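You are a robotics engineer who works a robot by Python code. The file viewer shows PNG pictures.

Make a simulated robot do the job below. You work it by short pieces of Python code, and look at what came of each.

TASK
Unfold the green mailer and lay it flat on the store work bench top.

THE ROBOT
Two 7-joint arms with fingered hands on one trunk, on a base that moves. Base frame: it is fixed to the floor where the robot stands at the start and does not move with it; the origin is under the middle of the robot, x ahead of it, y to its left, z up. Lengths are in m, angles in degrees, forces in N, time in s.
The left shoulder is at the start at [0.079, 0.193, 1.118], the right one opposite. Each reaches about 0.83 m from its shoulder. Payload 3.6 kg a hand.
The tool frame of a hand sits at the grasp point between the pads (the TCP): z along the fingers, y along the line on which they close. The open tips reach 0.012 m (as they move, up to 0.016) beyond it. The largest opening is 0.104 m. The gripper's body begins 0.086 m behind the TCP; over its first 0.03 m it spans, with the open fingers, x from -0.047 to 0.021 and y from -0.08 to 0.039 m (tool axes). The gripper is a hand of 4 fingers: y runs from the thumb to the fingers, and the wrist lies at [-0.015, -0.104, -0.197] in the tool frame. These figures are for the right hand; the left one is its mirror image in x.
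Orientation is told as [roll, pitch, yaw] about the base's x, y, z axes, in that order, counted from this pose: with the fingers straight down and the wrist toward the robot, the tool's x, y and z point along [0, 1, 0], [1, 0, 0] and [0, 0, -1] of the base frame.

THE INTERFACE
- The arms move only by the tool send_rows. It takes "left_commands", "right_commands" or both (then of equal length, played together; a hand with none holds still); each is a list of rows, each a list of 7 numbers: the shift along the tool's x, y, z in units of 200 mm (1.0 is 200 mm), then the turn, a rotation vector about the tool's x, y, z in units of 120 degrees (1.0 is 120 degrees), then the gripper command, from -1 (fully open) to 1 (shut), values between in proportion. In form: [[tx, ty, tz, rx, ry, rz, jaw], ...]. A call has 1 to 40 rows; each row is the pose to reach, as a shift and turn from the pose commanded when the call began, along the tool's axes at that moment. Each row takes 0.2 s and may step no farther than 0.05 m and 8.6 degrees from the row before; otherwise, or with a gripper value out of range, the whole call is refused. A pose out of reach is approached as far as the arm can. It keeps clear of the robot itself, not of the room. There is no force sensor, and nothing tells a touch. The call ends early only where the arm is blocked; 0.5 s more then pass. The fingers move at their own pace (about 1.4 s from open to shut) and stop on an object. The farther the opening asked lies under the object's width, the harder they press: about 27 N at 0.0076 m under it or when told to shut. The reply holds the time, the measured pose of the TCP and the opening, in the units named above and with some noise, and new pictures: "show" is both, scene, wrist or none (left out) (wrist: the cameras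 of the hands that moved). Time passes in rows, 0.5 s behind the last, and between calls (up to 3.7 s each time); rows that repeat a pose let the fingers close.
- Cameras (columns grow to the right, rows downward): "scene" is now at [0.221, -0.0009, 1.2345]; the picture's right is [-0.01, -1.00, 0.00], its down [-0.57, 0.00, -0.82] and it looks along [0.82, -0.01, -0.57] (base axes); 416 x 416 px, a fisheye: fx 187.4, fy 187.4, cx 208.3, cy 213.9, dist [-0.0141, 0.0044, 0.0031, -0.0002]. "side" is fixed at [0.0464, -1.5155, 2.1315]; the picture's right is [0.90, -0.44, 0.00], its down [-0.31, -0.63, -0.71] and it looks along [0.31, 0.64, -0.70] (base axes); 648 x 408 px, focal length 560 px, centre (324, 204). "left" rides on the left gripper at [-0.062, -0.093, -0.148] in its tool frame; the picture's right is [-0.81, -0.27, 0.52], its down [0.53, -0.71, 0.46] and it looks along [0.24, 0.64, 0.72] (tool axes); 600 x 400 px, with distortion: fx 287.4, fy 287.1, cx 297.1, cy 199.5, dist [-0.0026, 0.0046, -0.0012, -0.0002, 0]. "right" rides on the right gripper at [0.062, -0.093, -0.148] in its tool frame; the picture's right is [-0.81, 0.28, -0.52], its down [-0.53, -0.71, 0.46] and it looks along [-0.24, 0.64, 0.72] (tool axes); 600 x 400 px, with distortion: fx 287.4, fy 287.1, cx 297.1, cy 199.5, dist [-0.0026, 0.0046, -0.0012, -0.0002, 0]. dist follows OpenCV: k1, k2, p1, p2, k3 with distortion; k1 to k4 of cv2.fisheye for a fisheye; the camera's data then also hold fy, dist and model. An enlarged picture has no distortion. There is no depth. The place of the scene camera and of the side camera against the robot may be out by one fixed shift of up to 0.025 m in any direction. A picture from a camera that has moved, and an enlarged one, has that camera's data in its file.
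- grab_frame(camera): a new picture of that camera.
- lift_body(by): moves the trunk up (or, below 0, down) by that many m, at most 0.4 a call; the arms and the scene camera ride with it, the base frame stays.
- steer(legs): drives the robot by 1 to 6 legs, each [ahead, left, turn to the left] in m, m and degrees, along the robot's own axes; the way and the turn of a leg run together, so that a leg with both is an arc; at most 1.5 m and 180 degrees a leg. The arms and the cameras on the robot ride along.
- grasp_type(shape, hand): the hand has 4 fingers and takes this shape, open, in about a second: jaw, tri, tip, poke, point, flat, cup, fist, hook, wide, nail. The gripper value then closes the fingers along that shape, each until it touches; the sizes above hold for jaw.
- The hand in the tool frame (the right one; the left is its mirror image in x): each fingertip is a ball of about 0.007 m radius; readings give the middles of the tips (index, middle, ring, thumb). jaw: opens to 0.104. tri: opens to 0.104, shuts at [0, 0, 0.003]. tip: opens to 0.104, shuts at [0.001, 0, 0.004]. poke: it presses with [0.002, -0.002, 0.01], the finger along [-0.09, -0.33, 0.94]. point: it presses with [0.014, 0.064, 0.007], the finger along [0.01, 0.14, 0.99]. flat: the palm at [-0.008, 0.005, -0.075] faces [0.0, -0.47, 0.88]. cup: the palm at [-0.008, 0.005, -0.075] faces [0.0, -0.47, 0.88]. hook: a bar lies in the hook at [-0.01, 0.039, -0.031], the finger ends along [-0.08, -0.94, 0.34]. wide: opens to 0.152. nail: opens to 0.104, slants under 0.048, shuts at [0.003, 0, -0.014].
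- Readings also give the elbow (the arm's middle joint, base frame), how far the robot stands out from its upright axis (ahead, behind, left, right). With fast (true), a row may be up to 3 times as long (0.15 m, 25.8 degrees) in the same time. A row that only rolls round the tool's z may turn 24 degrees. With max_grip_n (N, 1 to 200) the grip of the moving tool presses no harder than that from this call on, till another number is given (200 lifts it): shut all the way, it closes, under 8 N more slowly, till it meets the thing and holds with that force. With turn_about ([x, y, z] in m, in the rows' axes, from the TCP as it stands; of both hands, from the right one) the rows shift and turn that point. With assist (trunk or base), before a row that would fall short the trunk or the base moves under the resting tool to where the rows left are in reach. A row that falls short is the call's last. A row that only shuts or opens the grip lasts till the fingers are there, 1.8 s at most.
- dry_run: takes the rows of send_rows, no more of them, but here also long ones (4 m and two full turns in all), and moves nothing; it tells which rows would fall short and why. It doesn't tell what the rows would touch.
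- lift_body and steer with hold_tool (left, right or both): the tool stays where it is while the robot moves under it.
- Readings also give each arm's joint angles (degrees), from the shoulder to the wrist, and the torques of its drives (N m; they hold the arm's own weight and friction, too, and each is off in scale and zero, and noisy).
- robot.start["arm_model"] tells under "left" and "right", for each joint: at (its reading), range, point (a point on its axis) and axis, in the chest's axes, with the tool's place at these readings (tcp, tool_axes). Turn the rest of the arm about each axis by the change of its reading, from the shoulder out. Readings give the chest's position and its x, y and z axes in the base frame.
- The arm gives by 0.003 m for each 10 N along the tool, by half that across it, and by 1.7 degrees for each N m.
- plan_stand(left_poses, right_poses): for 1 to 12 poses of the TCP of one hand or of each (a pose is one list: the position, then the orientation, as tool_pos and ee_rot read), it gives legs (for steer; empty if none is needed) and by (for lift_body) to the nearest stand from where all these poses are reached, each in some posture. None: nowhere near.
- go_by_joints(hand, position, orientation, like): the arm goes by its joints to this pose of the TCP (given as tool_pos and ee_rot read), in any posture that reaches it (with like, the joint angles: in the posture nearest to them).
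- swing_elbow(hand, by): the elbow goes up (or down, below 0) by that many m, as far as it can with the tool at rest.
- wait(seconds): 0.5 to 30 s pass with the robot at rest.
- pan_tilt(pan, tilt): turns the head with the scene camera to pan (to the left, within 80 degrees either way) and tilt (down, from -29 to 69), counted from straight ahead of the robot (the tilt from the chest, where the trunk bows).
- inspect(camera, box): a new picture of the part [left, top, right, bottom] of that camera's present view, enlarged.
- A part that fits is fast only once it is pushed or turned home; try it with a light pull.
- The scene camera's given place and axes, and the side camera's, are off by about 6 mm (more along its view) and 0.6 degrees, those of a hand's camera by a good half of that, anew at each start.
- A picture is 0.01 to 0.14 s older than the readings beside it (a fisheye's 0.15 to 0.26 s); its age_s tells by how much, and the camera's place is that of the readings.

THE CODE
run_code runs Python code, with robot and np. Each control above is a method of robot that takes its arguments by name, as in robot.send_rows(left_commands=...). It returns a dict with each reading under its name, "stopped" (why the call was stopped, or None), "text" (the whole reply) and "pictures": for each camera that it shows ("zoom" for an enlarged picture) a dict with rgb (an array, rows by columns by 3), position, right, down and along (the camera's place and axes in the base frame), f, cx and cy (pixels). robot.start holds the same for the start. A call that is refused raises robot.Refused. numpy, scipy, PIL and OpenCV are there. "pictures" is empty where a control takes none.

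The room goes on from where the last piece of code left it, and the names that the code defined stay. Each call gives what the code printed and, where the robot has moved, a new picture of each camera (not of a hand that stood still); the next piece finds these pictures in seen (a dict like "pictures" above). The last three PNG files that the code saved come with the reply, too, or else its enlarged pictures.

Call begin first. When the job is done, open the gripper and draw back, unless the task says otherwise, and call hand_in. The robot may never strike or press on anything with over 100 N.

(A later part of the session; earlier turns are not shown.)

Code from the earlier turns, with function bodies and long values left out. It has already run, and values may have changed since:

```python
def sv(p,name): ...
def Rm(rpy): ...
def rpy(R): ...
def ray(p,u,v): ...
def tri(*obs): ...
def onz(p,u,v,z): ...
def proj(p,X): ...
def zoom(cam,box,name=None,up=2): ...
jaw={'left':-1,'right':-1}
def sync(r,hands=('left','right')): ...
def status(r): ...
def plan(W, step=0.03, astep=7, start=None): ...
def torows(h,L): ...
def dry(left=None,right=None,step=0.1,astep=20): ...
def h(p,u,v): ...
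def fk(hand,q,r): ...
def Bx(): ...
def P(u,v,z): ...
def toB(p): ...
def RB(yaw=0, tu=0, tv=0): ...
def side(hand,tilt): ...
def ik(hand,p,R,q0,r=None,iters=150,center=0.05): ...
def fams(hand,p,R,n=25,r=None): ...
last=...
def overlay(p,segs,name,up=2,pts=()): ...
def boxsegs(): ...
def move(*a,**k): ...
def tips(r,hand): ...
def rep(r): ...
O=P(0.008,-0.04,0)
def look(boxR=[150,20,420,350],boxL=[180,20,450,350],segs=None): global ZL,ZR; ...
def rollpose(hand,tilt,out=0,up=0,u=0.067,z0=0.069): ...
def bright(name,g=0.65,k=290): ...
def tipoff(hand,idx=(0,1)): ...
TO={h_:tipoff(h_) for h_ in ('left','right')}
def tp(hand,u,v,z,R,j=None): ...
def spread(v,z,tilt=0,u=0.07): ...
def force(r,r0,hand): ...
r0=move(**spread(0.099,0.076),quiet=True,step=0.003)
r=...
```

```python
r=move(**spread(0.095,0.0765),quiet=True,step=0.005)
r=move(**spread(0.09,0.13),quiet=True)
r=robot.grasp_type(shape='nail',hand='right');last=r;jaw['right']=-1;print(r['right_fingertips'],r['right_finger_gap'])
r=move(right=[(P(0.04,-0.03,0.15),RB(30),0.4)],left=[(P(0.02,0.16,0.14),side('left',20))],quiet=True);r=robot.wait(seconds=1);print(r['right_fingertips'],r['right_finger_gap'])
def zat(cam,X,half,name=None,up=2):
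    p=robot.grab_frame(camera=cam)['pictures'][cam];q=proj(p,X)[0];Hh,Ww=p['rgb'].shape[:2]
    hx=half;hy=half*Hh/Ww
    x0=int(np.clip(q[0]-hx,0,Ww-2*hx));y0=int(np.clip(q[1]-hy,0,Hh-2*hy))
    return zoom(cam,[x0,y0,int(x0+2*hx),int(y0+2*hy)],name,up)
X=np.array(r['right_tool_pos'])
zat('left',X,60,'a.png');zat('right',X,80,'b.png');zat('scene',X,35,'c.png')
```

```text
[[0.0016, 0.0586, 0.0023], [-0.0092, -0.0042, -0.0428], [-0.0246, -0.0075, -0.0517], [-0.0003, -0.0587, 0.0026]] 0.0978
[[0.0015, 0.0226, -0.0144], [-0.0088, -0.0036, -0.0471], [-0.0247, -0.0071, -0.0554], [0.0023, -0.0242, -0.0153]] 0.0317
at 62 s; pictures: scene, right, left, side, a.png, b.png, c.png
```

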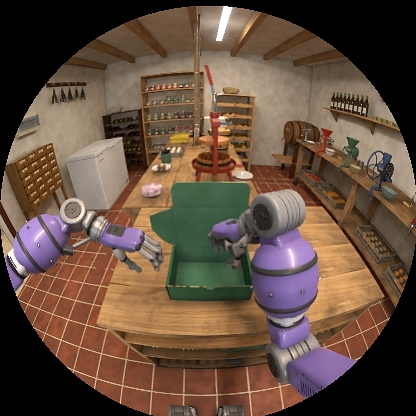

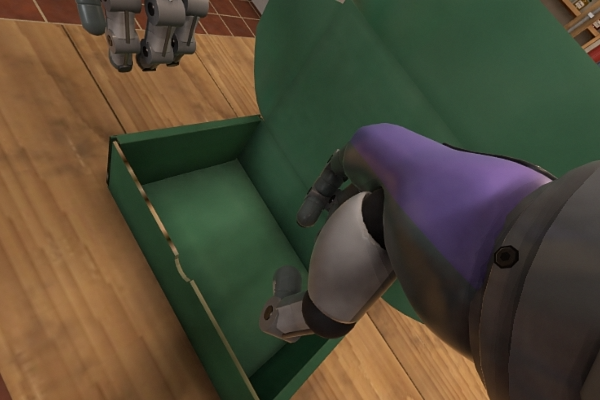

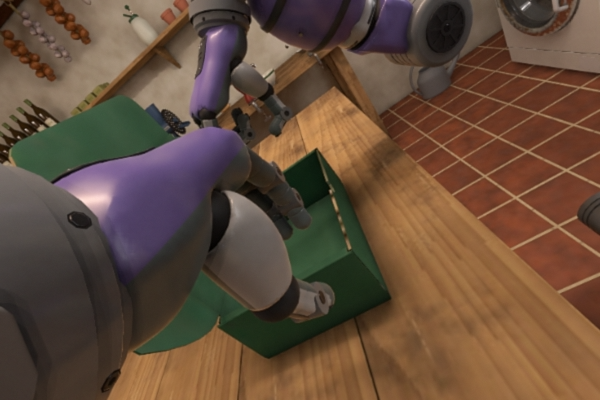

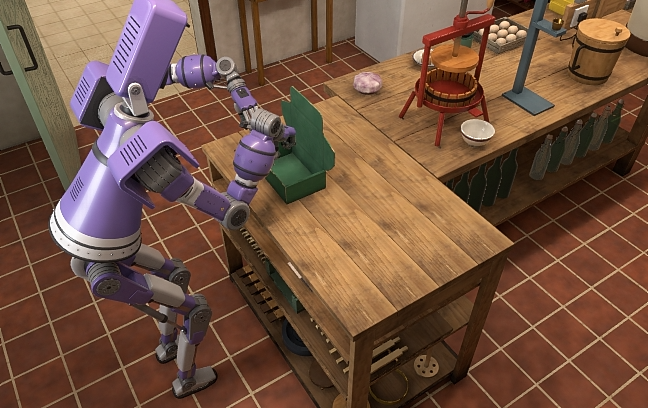

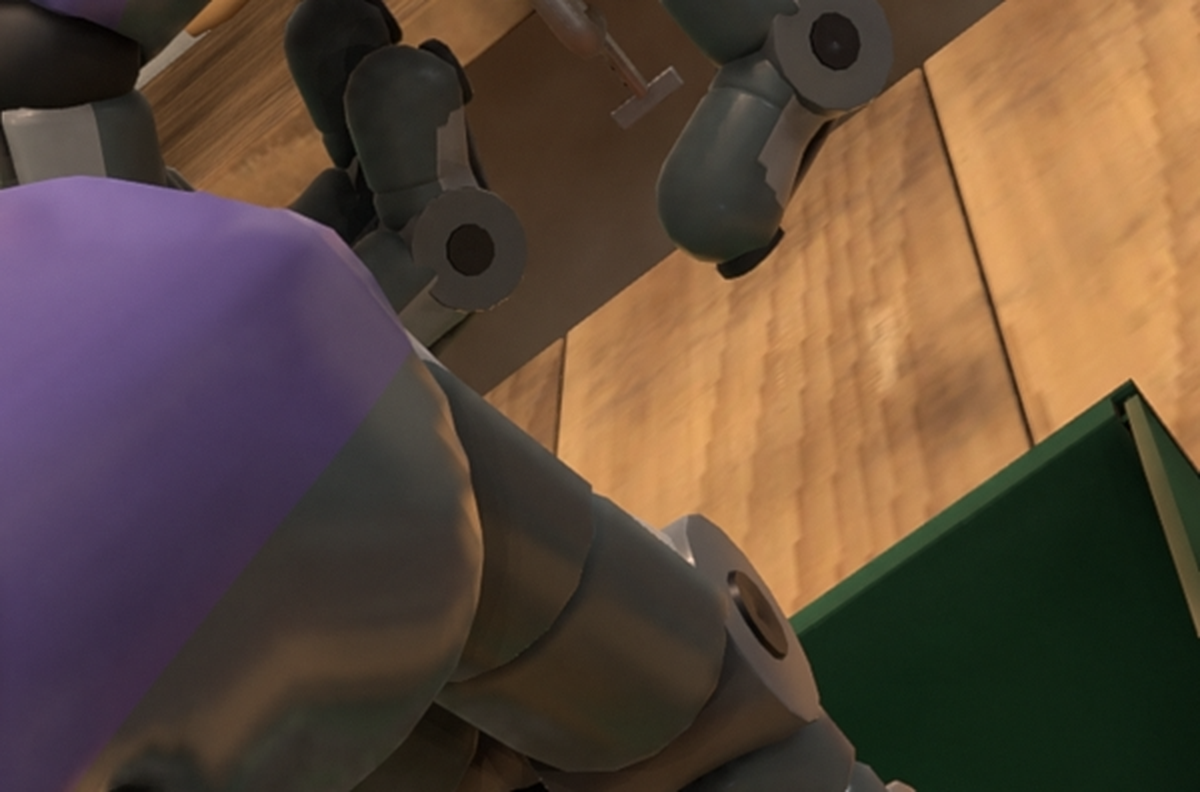

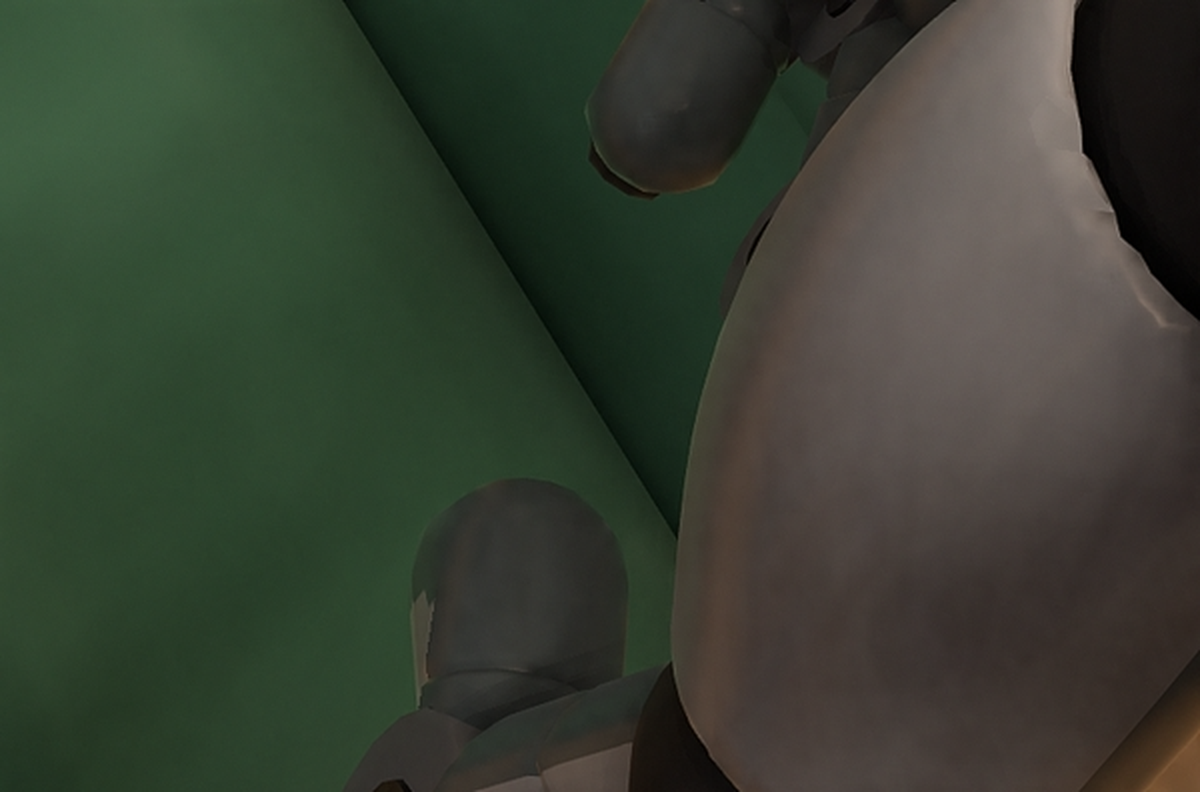

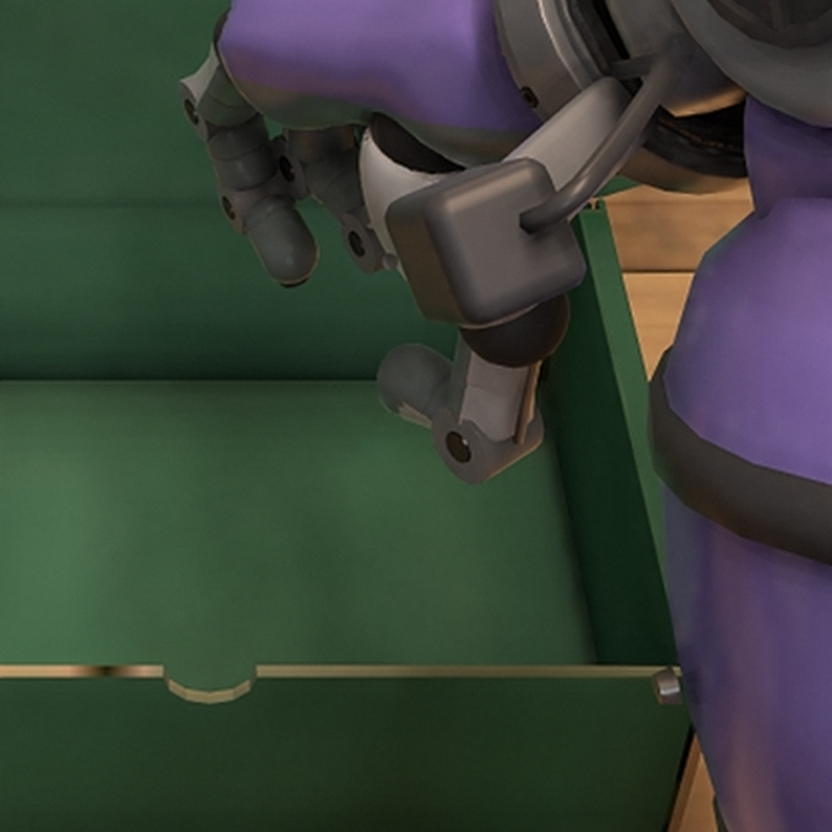

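```python
r=robot.grasp_type(shape='jaw',hand='right');last=r;jaw['right']=-1
CAM={'right':np.array([0.062,-0.093,-0.148]),'left':np.array([-0.062,-0.093,-0.148])}
def campose(hand,C,R): return C-R@CAM[hand]
R=RB(90,-15)
p=campose('right',P(0.0,-0.125,0.26),R);print(toB(p))
r=move(right=[(p,R,0.6)],left=[(P(0.0,0.18,0.16),side('left',10))],quiet=True);rep(r)
ZA=zat('right',P(0.012,-0.112,0.078),40,'a.png');bright('a.png')
ZB=zat('right',P(0.05,0.11,0.01),50,'b.png');bright('b.png')
```

```text
[ 0.062  -0.0735  0.093 ]
left B [0.0011 0.1806 0.1613] errB [1.1 0.6 1.3] rot errB [ 0.1 -0.1  0.1] gap 0.0419 tau [17.92, 4.26, 7.19, 0.24, 0.45, -0.56, 0.03]
right B [ 0.0656 -0.0751  0.0939] errB [ 3.6 -1.6  0.9] rot errB [ 0.2 -0.2  1.4] gap 0.0314 tau [16.85, 0.2, 4.85, 2.76, 0.4, -0.21, 0.01]
at 65 s; pictures: scene, right, left, side, a.png, b.png
```

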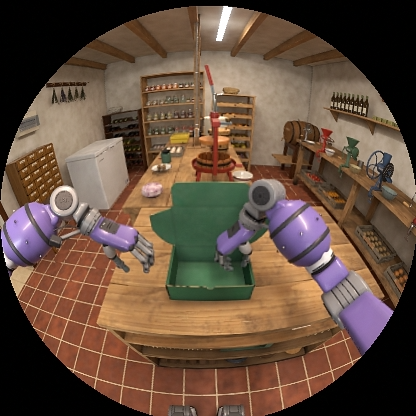

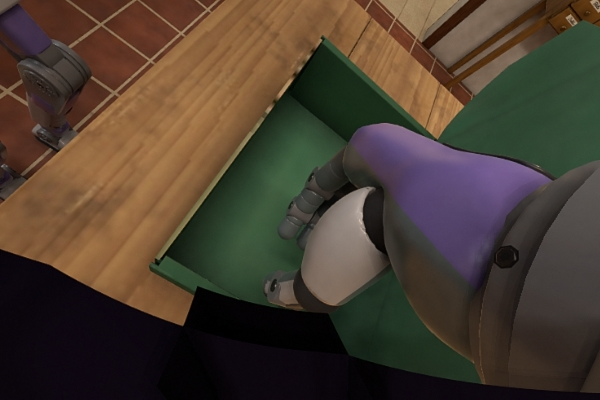

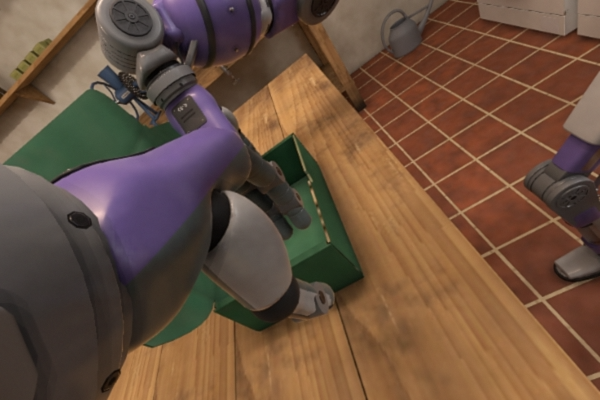

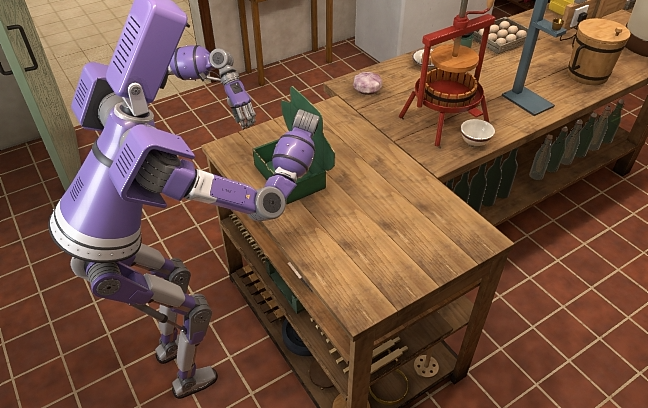

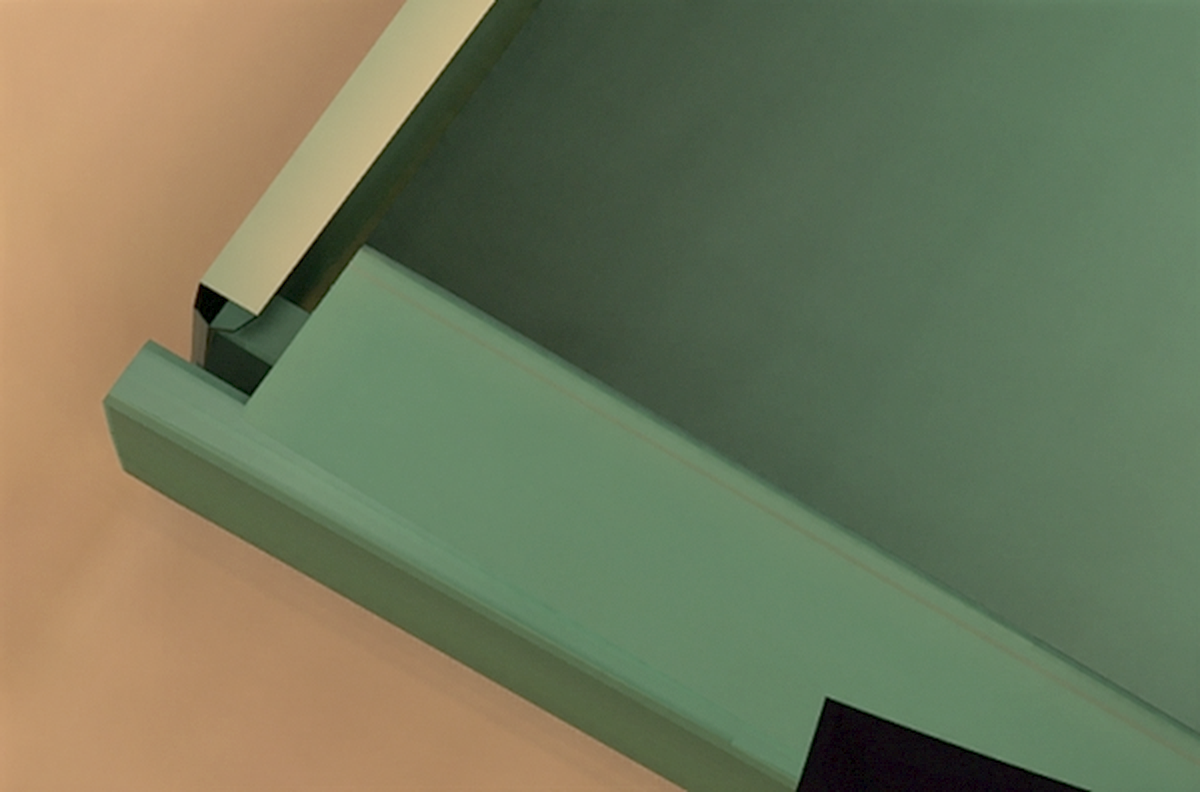

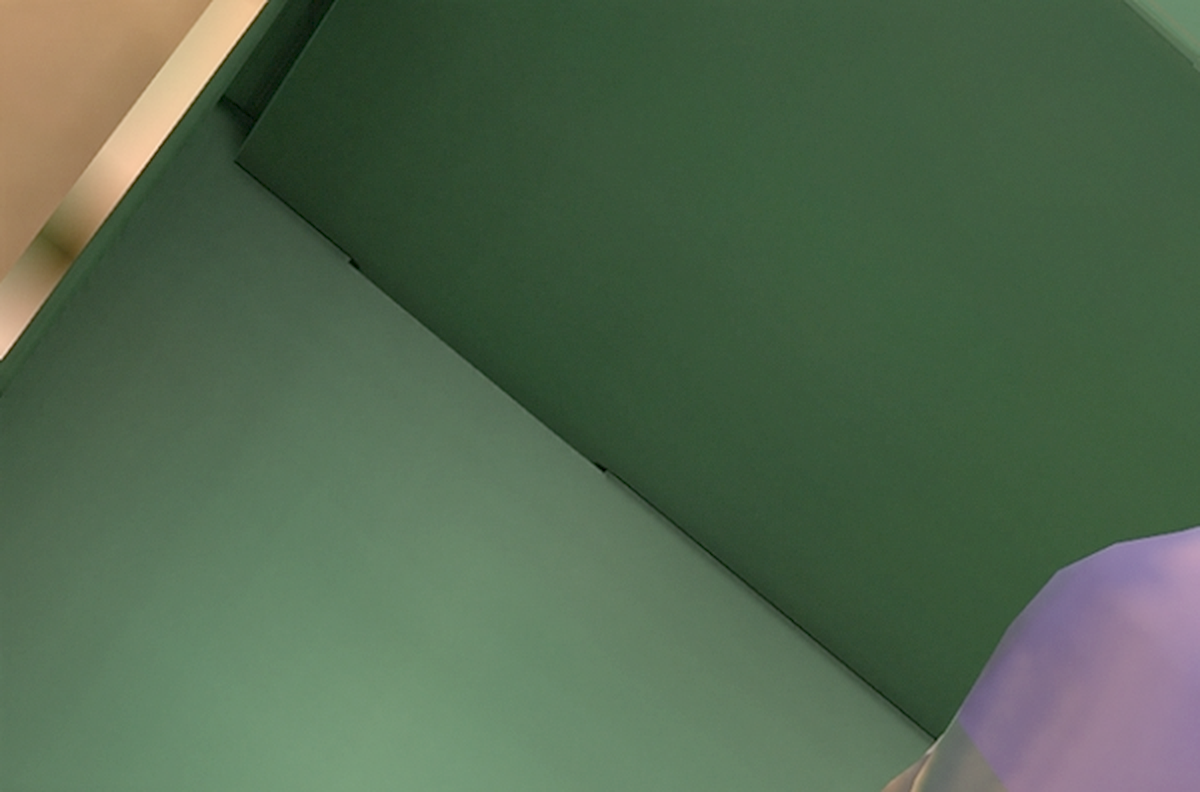

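```python
r=move(right=[(P(0.067,-0.1145,0.12),side('right',5),0.2)],left=[(P(0.06,0.10,0.15),side('left',5),1)],quiet=True)
r=move(left=[(P(0.075,0.015,0.12),side('left',5),1),(P(0.075,0.015,0.025),side('left',5),1)],right=[(None,None),(P(0.067,-0.1135,0.062),side('right',5),0.2)],quiet=True,max_grip_n=15);rep(r);rL0=r
print(tips(r,'left'))
for z in (0.016,0.012,0.008,0.005):
    r=move(left=[(P(0.075,0.015,z),None)],quiet=True,step=0.003);print(z,force(r,rL0,'left'),toB(r['left_tool_pos']),tips(r,'left')[:,2])
```

```text
left B [0.0742 0.0143 0.0239] errB [-0.8 -0.7 -1.1] rot errB [-0.2 -0.1 -0.2] gap 0.0003 tau [23.12, 0.54, 6.34, 2.17, 0.28, -0.7, 0.11]
right B [ 0.0721 -0.1147  0.0618] errB [ 5.1 -1.2 -0.2] rot errB [ 0.2 -0.4  1.4] gap 0.041 tau [15.16, 2.88, 4.34, 4.0, 0.64, -0.39, 0.08]
[[0.0682 0.0101 0.0207]
 [0.0848 0.0137 0.0214]
 [0.1025 0.0102 0.0234]
 [0.0751 0.0169 0.0218]]
0.016 [ 0.1 -1.2 -4. ] [0.0761 0.0158 0.0194] [0.0161 0.0169 0.019  0.0172]
0.012 [  0.   -2.9 -10.6] [0.0761 0.0159 0.0192] [0.016  0.0167 0.0188 0.017 ]
0.008 [  1.6  -7.3 -20.9] [0.0762 0.0159 0.0192] [0.0159 0.0167 0.0189 0.017 ]
0.005 [  2.   -9.5 -27.3] [0.0763 0.0158 0.0191] [0.0159 0.0166 0.0187 0.0169]
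at 72 s; pictures: scene, right, left, side
```

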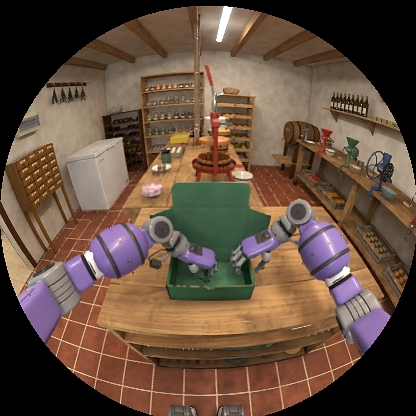

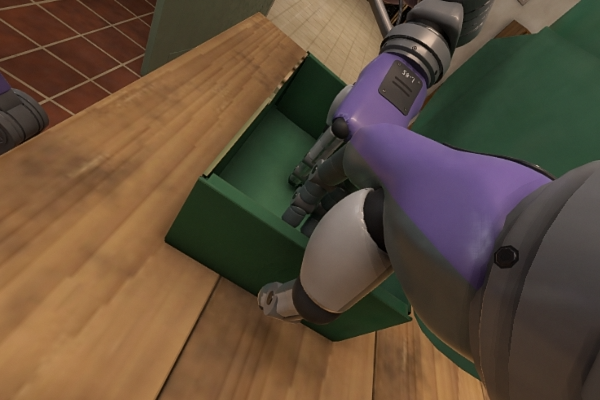

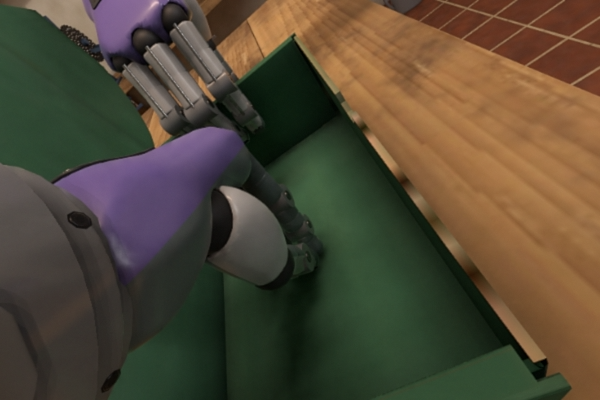

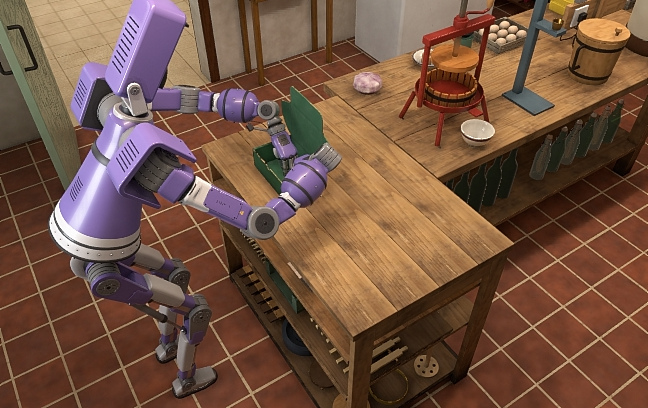

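```python
r=move(left=[(P(0.075,0.015,0.013),None)],quiet=True)
sync(r,['right'])
r=move(right=[(P(0.067,-0.1135,0.11),side('right',0))],quiet=True);sync(r,['right'])
TO['right']=tipoff('right',(0,1))
r0=move(right=[tp('right',0.07,-0.1145,0.10,side('right',0))],quiet=True);rep(r0)
for z in (0.096,0.093,0.090,0.087,0.084):
    r=move(right=[tp('right',0.07,-0.1145,z,side('right',0))],quiet=True);F=force(r,r0,'right');print(z,F,tips(r,'right')[:3].ravel())
    if F[2]<-5: break
zat('left',P(0.07,-0.1145,0.08),50,'a.png');bright('a.png')
zat('right',P(0.07,0.01,0.01),50,'b.png');bright('b.png')
```

```text
left B [0.0763 0.0157 0.0192] errB [1.3 0.7 6.2] rot errB [-0.3 -0.2 -0.2] gap 0.0003 tau [18.86, 0.61, 3.67, 1.02, -0.16, -0.53, -0.02]
right B [ 0.0678 -0.142   0.1057] errB [0.5 0.5 1.9] rot errB [-0.   0.1  0. ] gap 0.0408 tau [15.54, 2.97, 4.27, 3.53, 0.59, -0.29, 0.06]
0.096 [ 0.8 -0.1  0.2] [ 0.0611 -0.112   0.098   0.0785 -0.1121  0.0973  0.0942 -0.1116  0.1006]
0.093 [ 0.5  0.3 -0.2] [ 0.0603 -0.1129  0.0945  0.0777 -0.113   0.0938  0.0934 -0.1125  0.0971]
0.09 [ 0.1 -0.2 -1.2] [ 0.0602 -0.1123  0.0938  0.0776 -0.1124  0.0932  0.0933 -0.1119  0.0964]
0.087 [-0.1 -2.1 -5.6] [ 0.0617 -0.1126  0.0914  0.0788 -0.1122  0.0919  0.0948 -0.1123  0.094 ]
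at 76 s; pictures: scene, right, side, a.png, b.png
```

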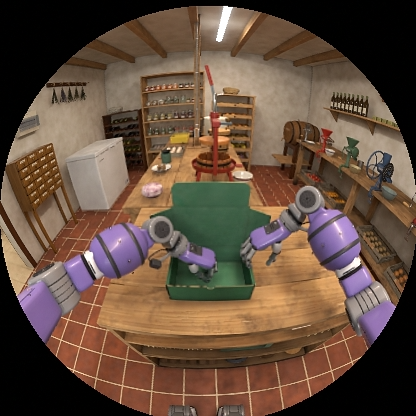

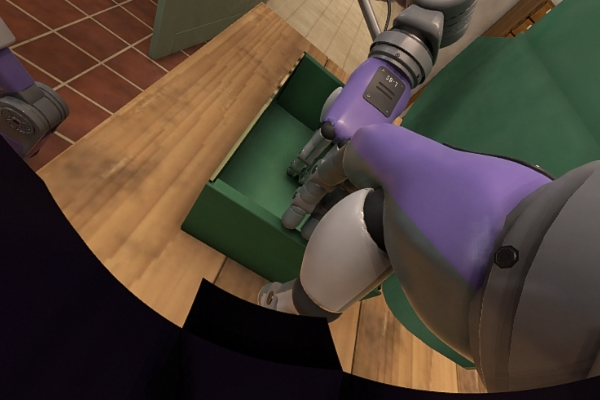

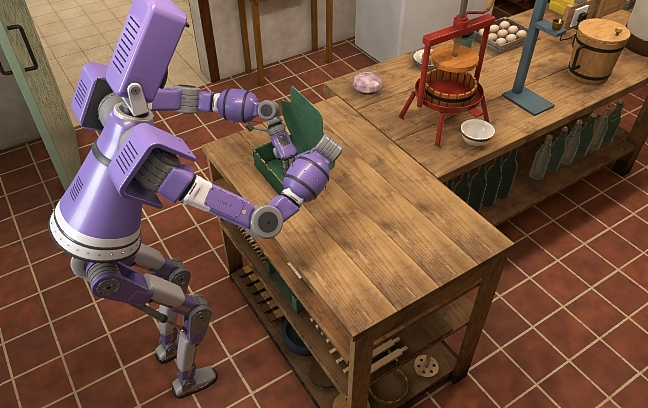

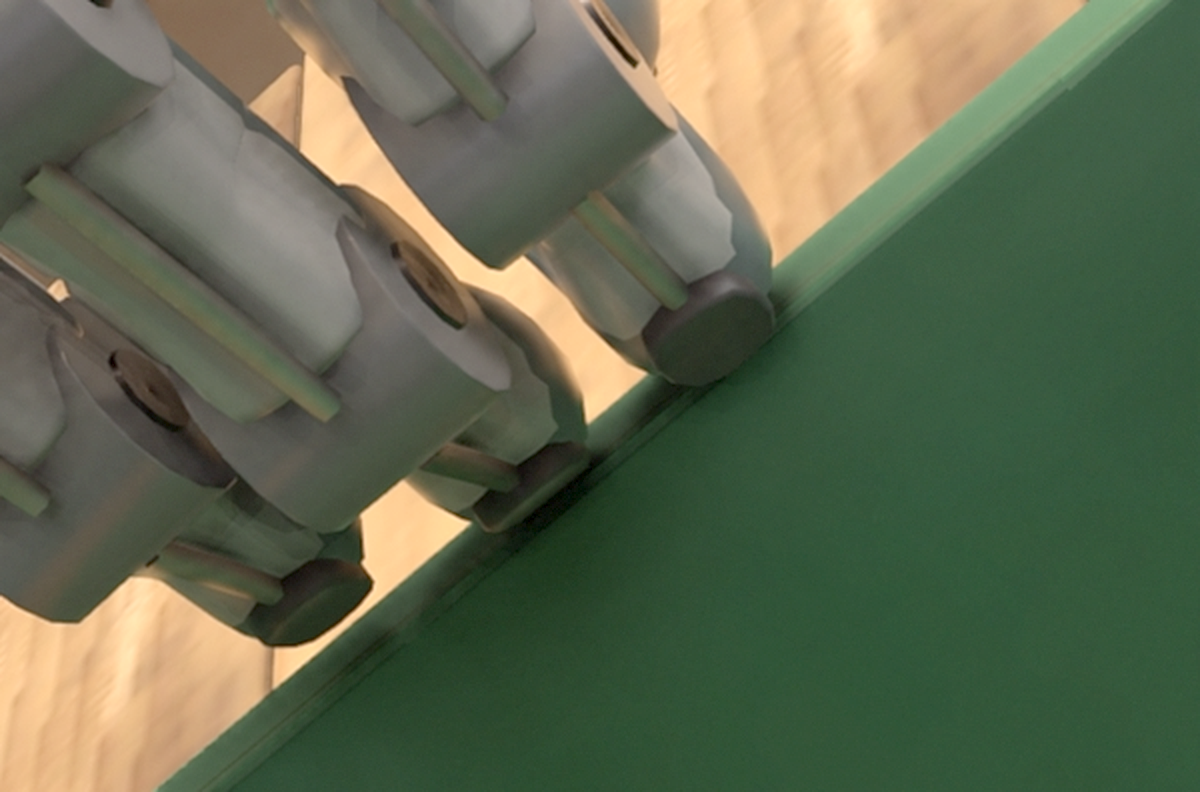

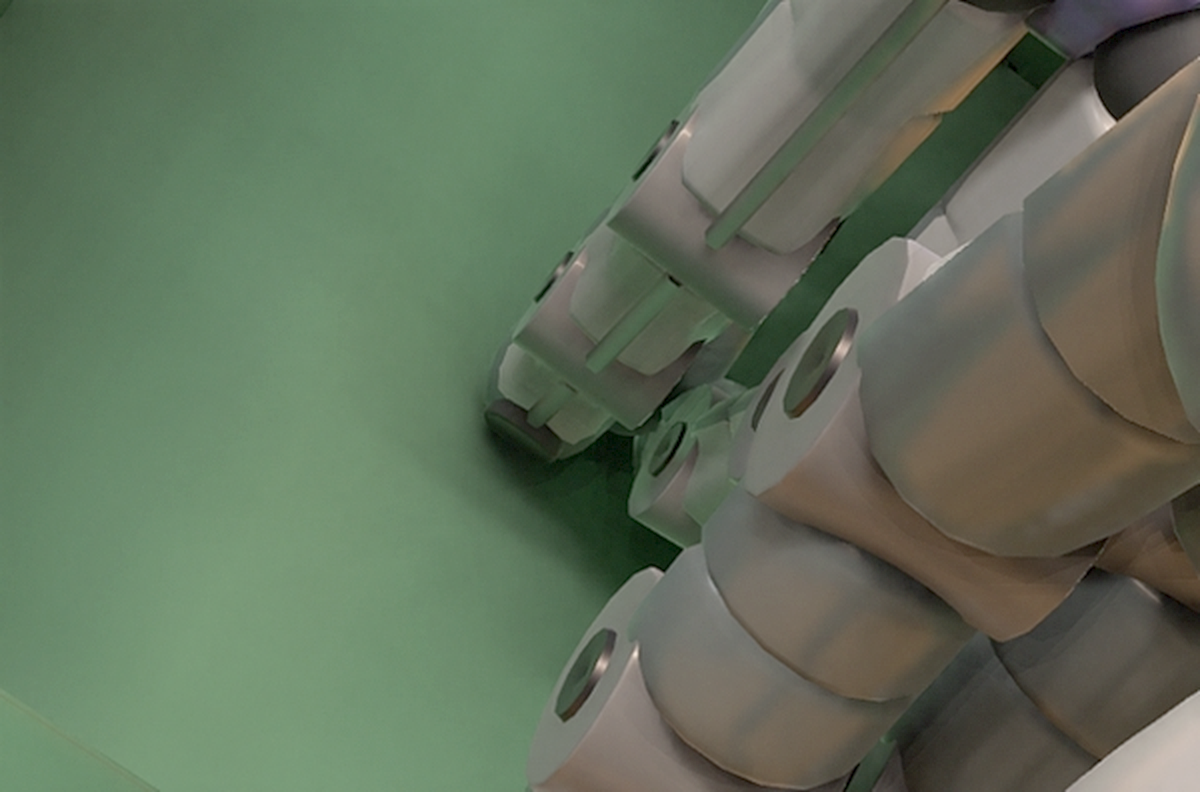

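```python
O=O+np.array([0,0,0.0045]);ZT=O[2]
r=move(right=[tp('right',0.07,-0.105,0.10,side('right',0))],quiet=True)
r=robot.swing_elbow(hand='right',by=0.07);last=r;sync(r,['right']);print(r['right_joint angles'])
r=move(left=[(P(0.075,0.015,0.001),None)],quiet=True,step=0.004);print(force(r,rL0,'left'))
r=move(right=[tp('right',0.07,-0.094,0.095,side('right',0)),tp('right',0.07,-0.094,0.078,side('right',0))],quiet=True,max_grip_n=30)
r0=move(right=[tp('right',0.07,-0.099,0.078,side('right',0))],quiet=True);rep(r0);print(tips(r0,'right'))
for v,z in ((0.104,0.078),(0.108,0.0785),(0.112,0.080),(0.115,0.082)):
    r=move(right=[tp('right',0.07,-v,z,side('right',0))],quiet=True,step=0.002);F=force(r,r0,'right');print(v,z,F,tips(r,'right')[:3,1:].ravel())
ZL=zoom('left',[200,20,400,190],'a.png');bright('a.png')
ZR=zoom('right',[160,150,340,270],'b.png');bright('b.png')
Z=zoom('scene',[200,245,270,310],'c.png',2)
```

```text
[84.6, 42.9, -54.5, 85.1, -83.0, 79.7, 122.9]
[  3.1  -8.9 -25.3]
left B [0.0761 0.0139 0.0142] errB [ 1.1 -1.1 13.2] rot errB [-0.4 -0.4 -0.2] gap 0.0003 tau [11.75, 0.49, -0.94, -1.03, -0.93, -0.67, -0.17]
right B [ 0.0669 -0.1265  0.0816] errB [-0.4  0.4 -0.2] rot errB [ 0.5 -0.2 -0.1] gap 0.0416 tau [16.26, 2.64, 6.77, 1.67, 0.71, -0.32, -0.05]
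[[ 0.061  -0.0985  0.0783]
 [ 0.0781 -0.0982  0.0774]
 [ 0.0941 -0.0982  0.0811]
 [ 0.0669 -0.1553  0.078 ]]
0.104 0.078 [ 0.5 -0.  -0. ] [-0.1038  0.0774 -0.1035  0.0765 -0.1034  0.0802]
0.108 0.0785 [-0.4 -2.  -0.1] [-0.1051  0.0771 -0.1059  0.077  -0.1062  0.0805]
0.112 0.08 [ 1.1 -4.6 -0.2] [-0.1062  0.079  -0.1081  0.0776 -0.1071  0.082 ]
0.115 0.082 [ 0.2 -9.2  1.1] [-0.1105  0.0815 -0.1105  0.0804 -0.1095  0.0848]
at 85 s; pictures: scene, right, side, a.png, b.png, c.png
```

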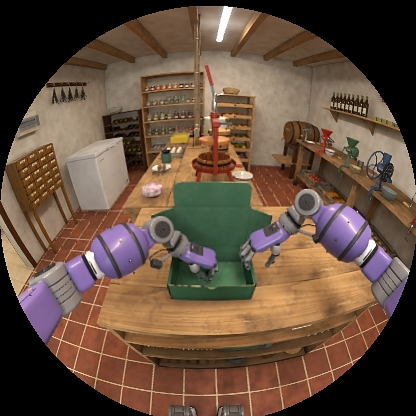

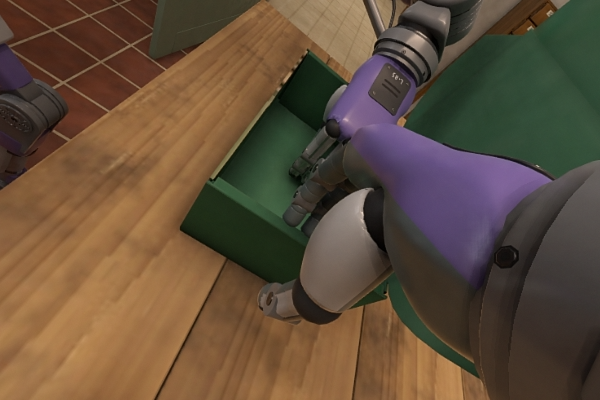

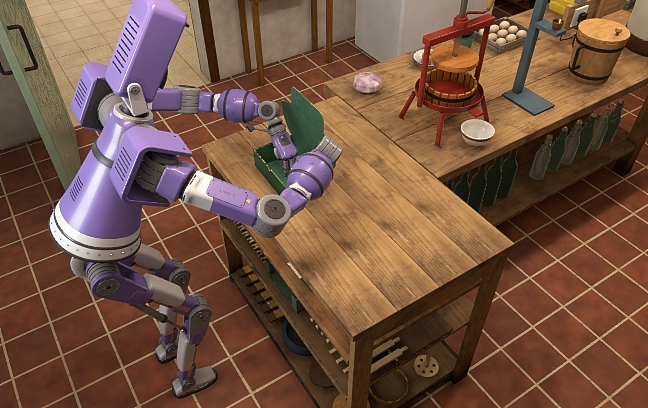

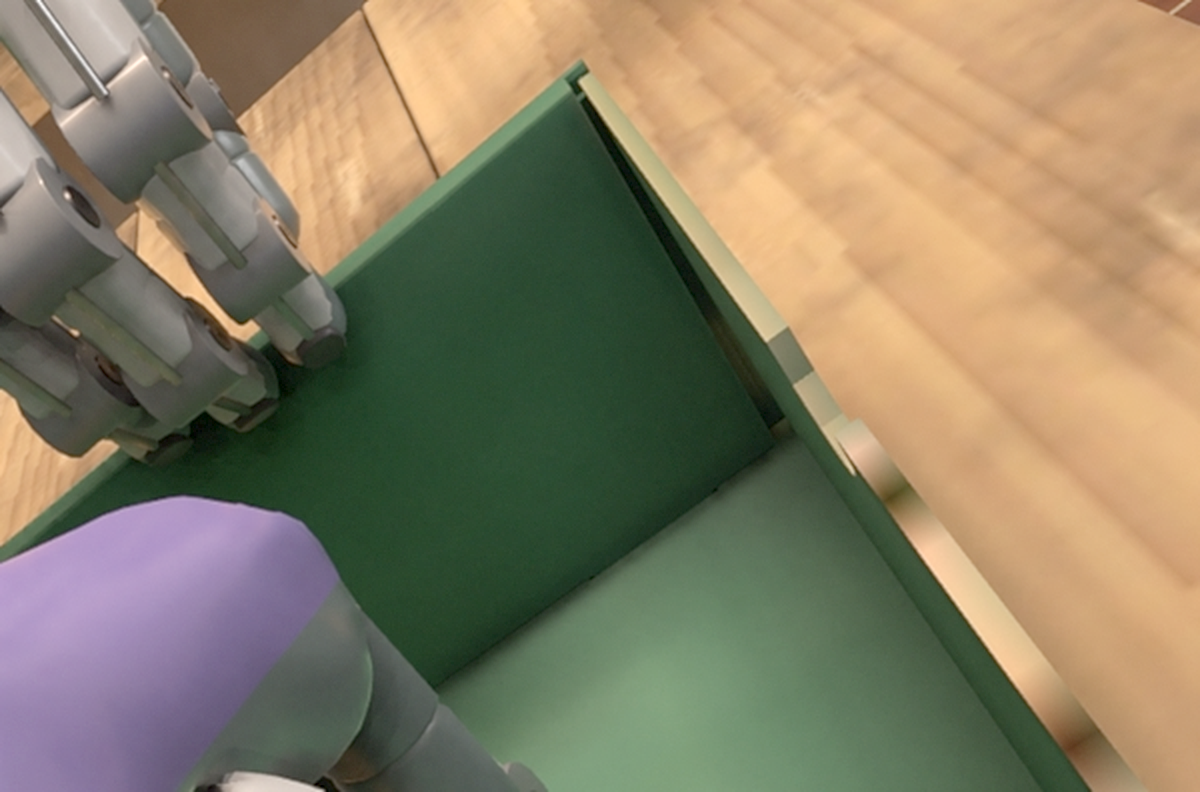

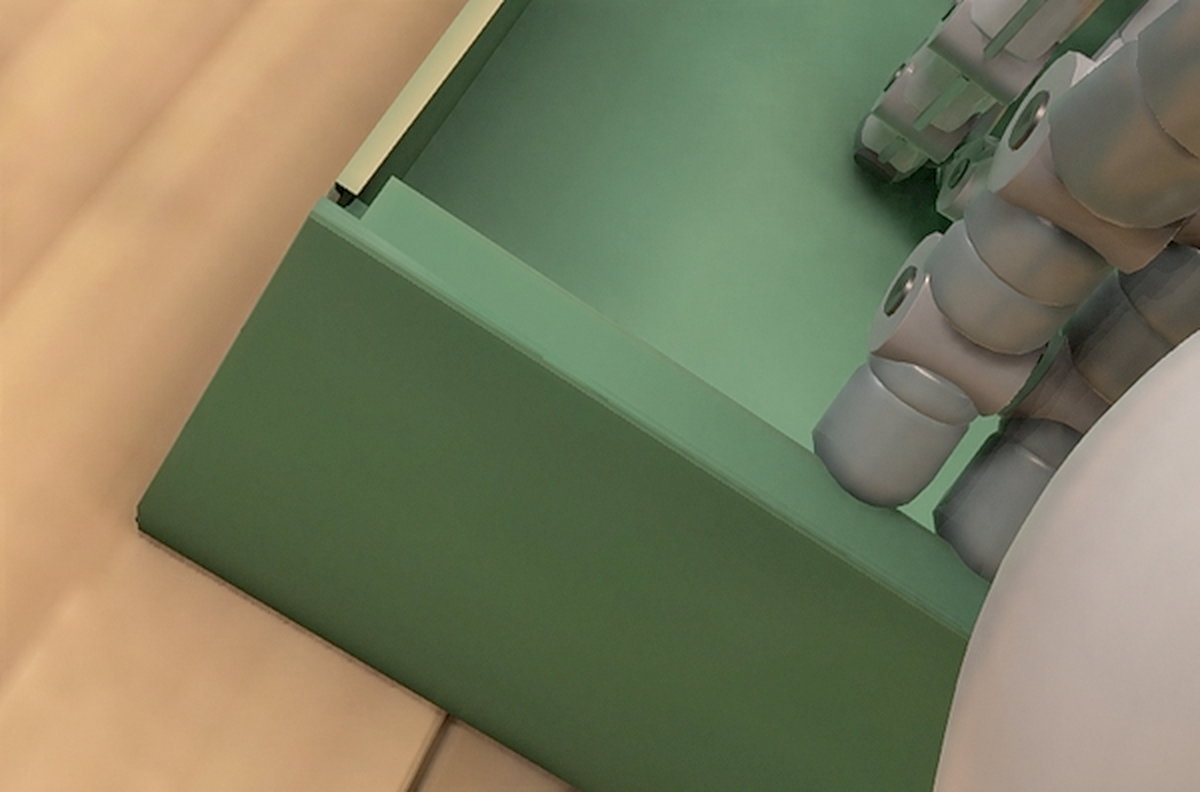

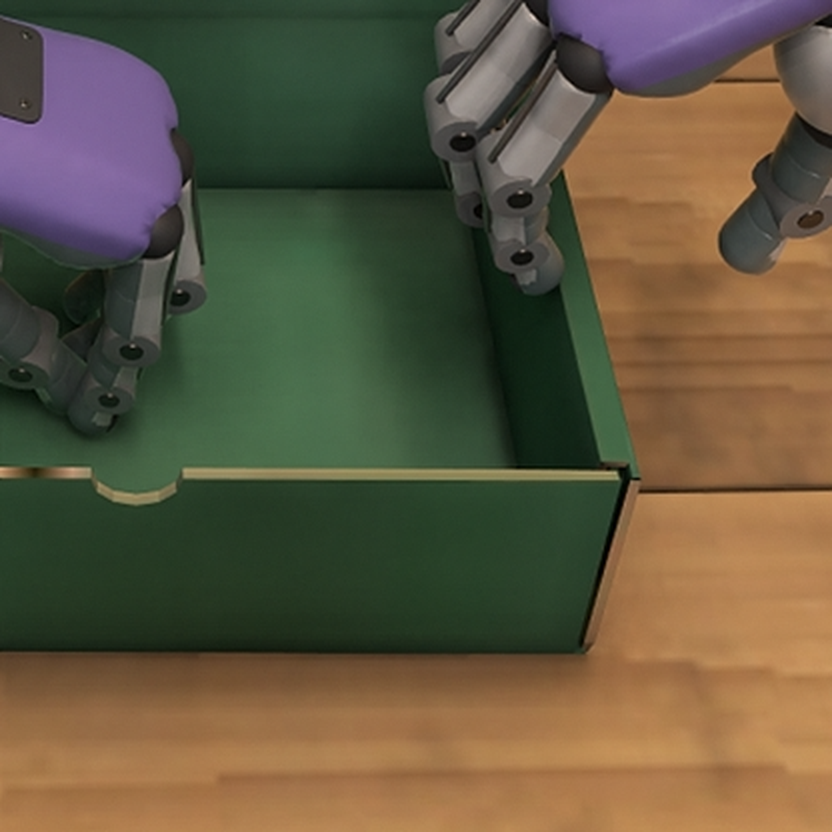

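```python
r=move(right=[tp('right',0.07,-0.095,0.082,side('right',0))],quiet=True,step=0.006)
r=move(left=[(P(0.075,0.018,-0.002),None)],quiet=True,step=0.004);print('L',force(r,rL0,'left'))
r0=move(right=[(P(0.067,-0.117,0.066),side('right',0),0.2)],quiet=True);rep(r0)
r=move(right=[(None,None,1)],quiet=True,max_grip_n=20);r=robot.wait(seconds=0.6);print(force(r,r0,'right'),tips(r,'right')[:,1:].ravel(),r['right_finger_gap'])
for z in (0.070,0.074,0.078,0.082):
    r=move(right=[(P(0.067,-0.117,z),None)],quiet=True,step=0.002);F=force(r,r0,'right');print(z,F,'L',force(r,rL0,'left'),tips(r,'right')[:,1:].ravel(),r['right_finger_gap'])
ZL=zoom('left',[200,20,400,190],'a.png');bright('a.png')
ZR=zoom('right',[160,150,340,270],'b.png');bright('b.png')
Z=zoom('scene',[200,245,270,310],'c.png',2)
```

```text
L [ -3.2   1.7 -27.3]
left B [0.0761 0.013  0.0137] errB [ 1.1 -5.  15.7] rot errB [-1.3 -0.3 -0.1] gap 0.0003 tau [7.22, 5.58, -3.73, -4.07, -1.82, 1.79, -0.29]
right B [ 0.0683 -0.1157  0.064 ] errB [ 1.3  1.3 -2. ] rot errB [ 0.5 -0.2 -0. ] gap 0.0404 tau [15.66, 3.24, 6.38, 2.36, 0.62, -0.43, 0.0]
[-3.5 -5.5  0.8] [-0.1098  0.0604 -0.1092  0.0625 -0.1099  0.0649 -0.1276  0.0621] 0.0
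0.07 [-2.8 -4.6  7.6] L [ -2.7   2.2 -27.4] [-0.1098  0.0609 -0.1084  0.0619 -0.1093  0.064  -0.1278  0.0626] 0.0
0.074 [-1.9 -5.2 14. ] L [ -1.5   2.4 -27. ] [-0.1099  0.0616 -0.1084  0.0625 -0.1106  0.0641 -0.1279  0.0633] 0.0
0.078 [-1.3 -6.  14.9] L [ -0.3   1.4 -31.1] [-0.1093  0.0647 -0.109   0.0654 -0.1101  0.069  -0.1283  0.066 ] 0.0
0.082 [-1.  -6.1 16.5] L [ -0.3   1.3 -34. ] [-0.1086  0.0684 -0.1077  0.0687 -0.1087  0.0721 -0.1277  0.0696] 0.0
at 93 s; pictures: scene, right, left, side, a.png, b.png, c.png
```

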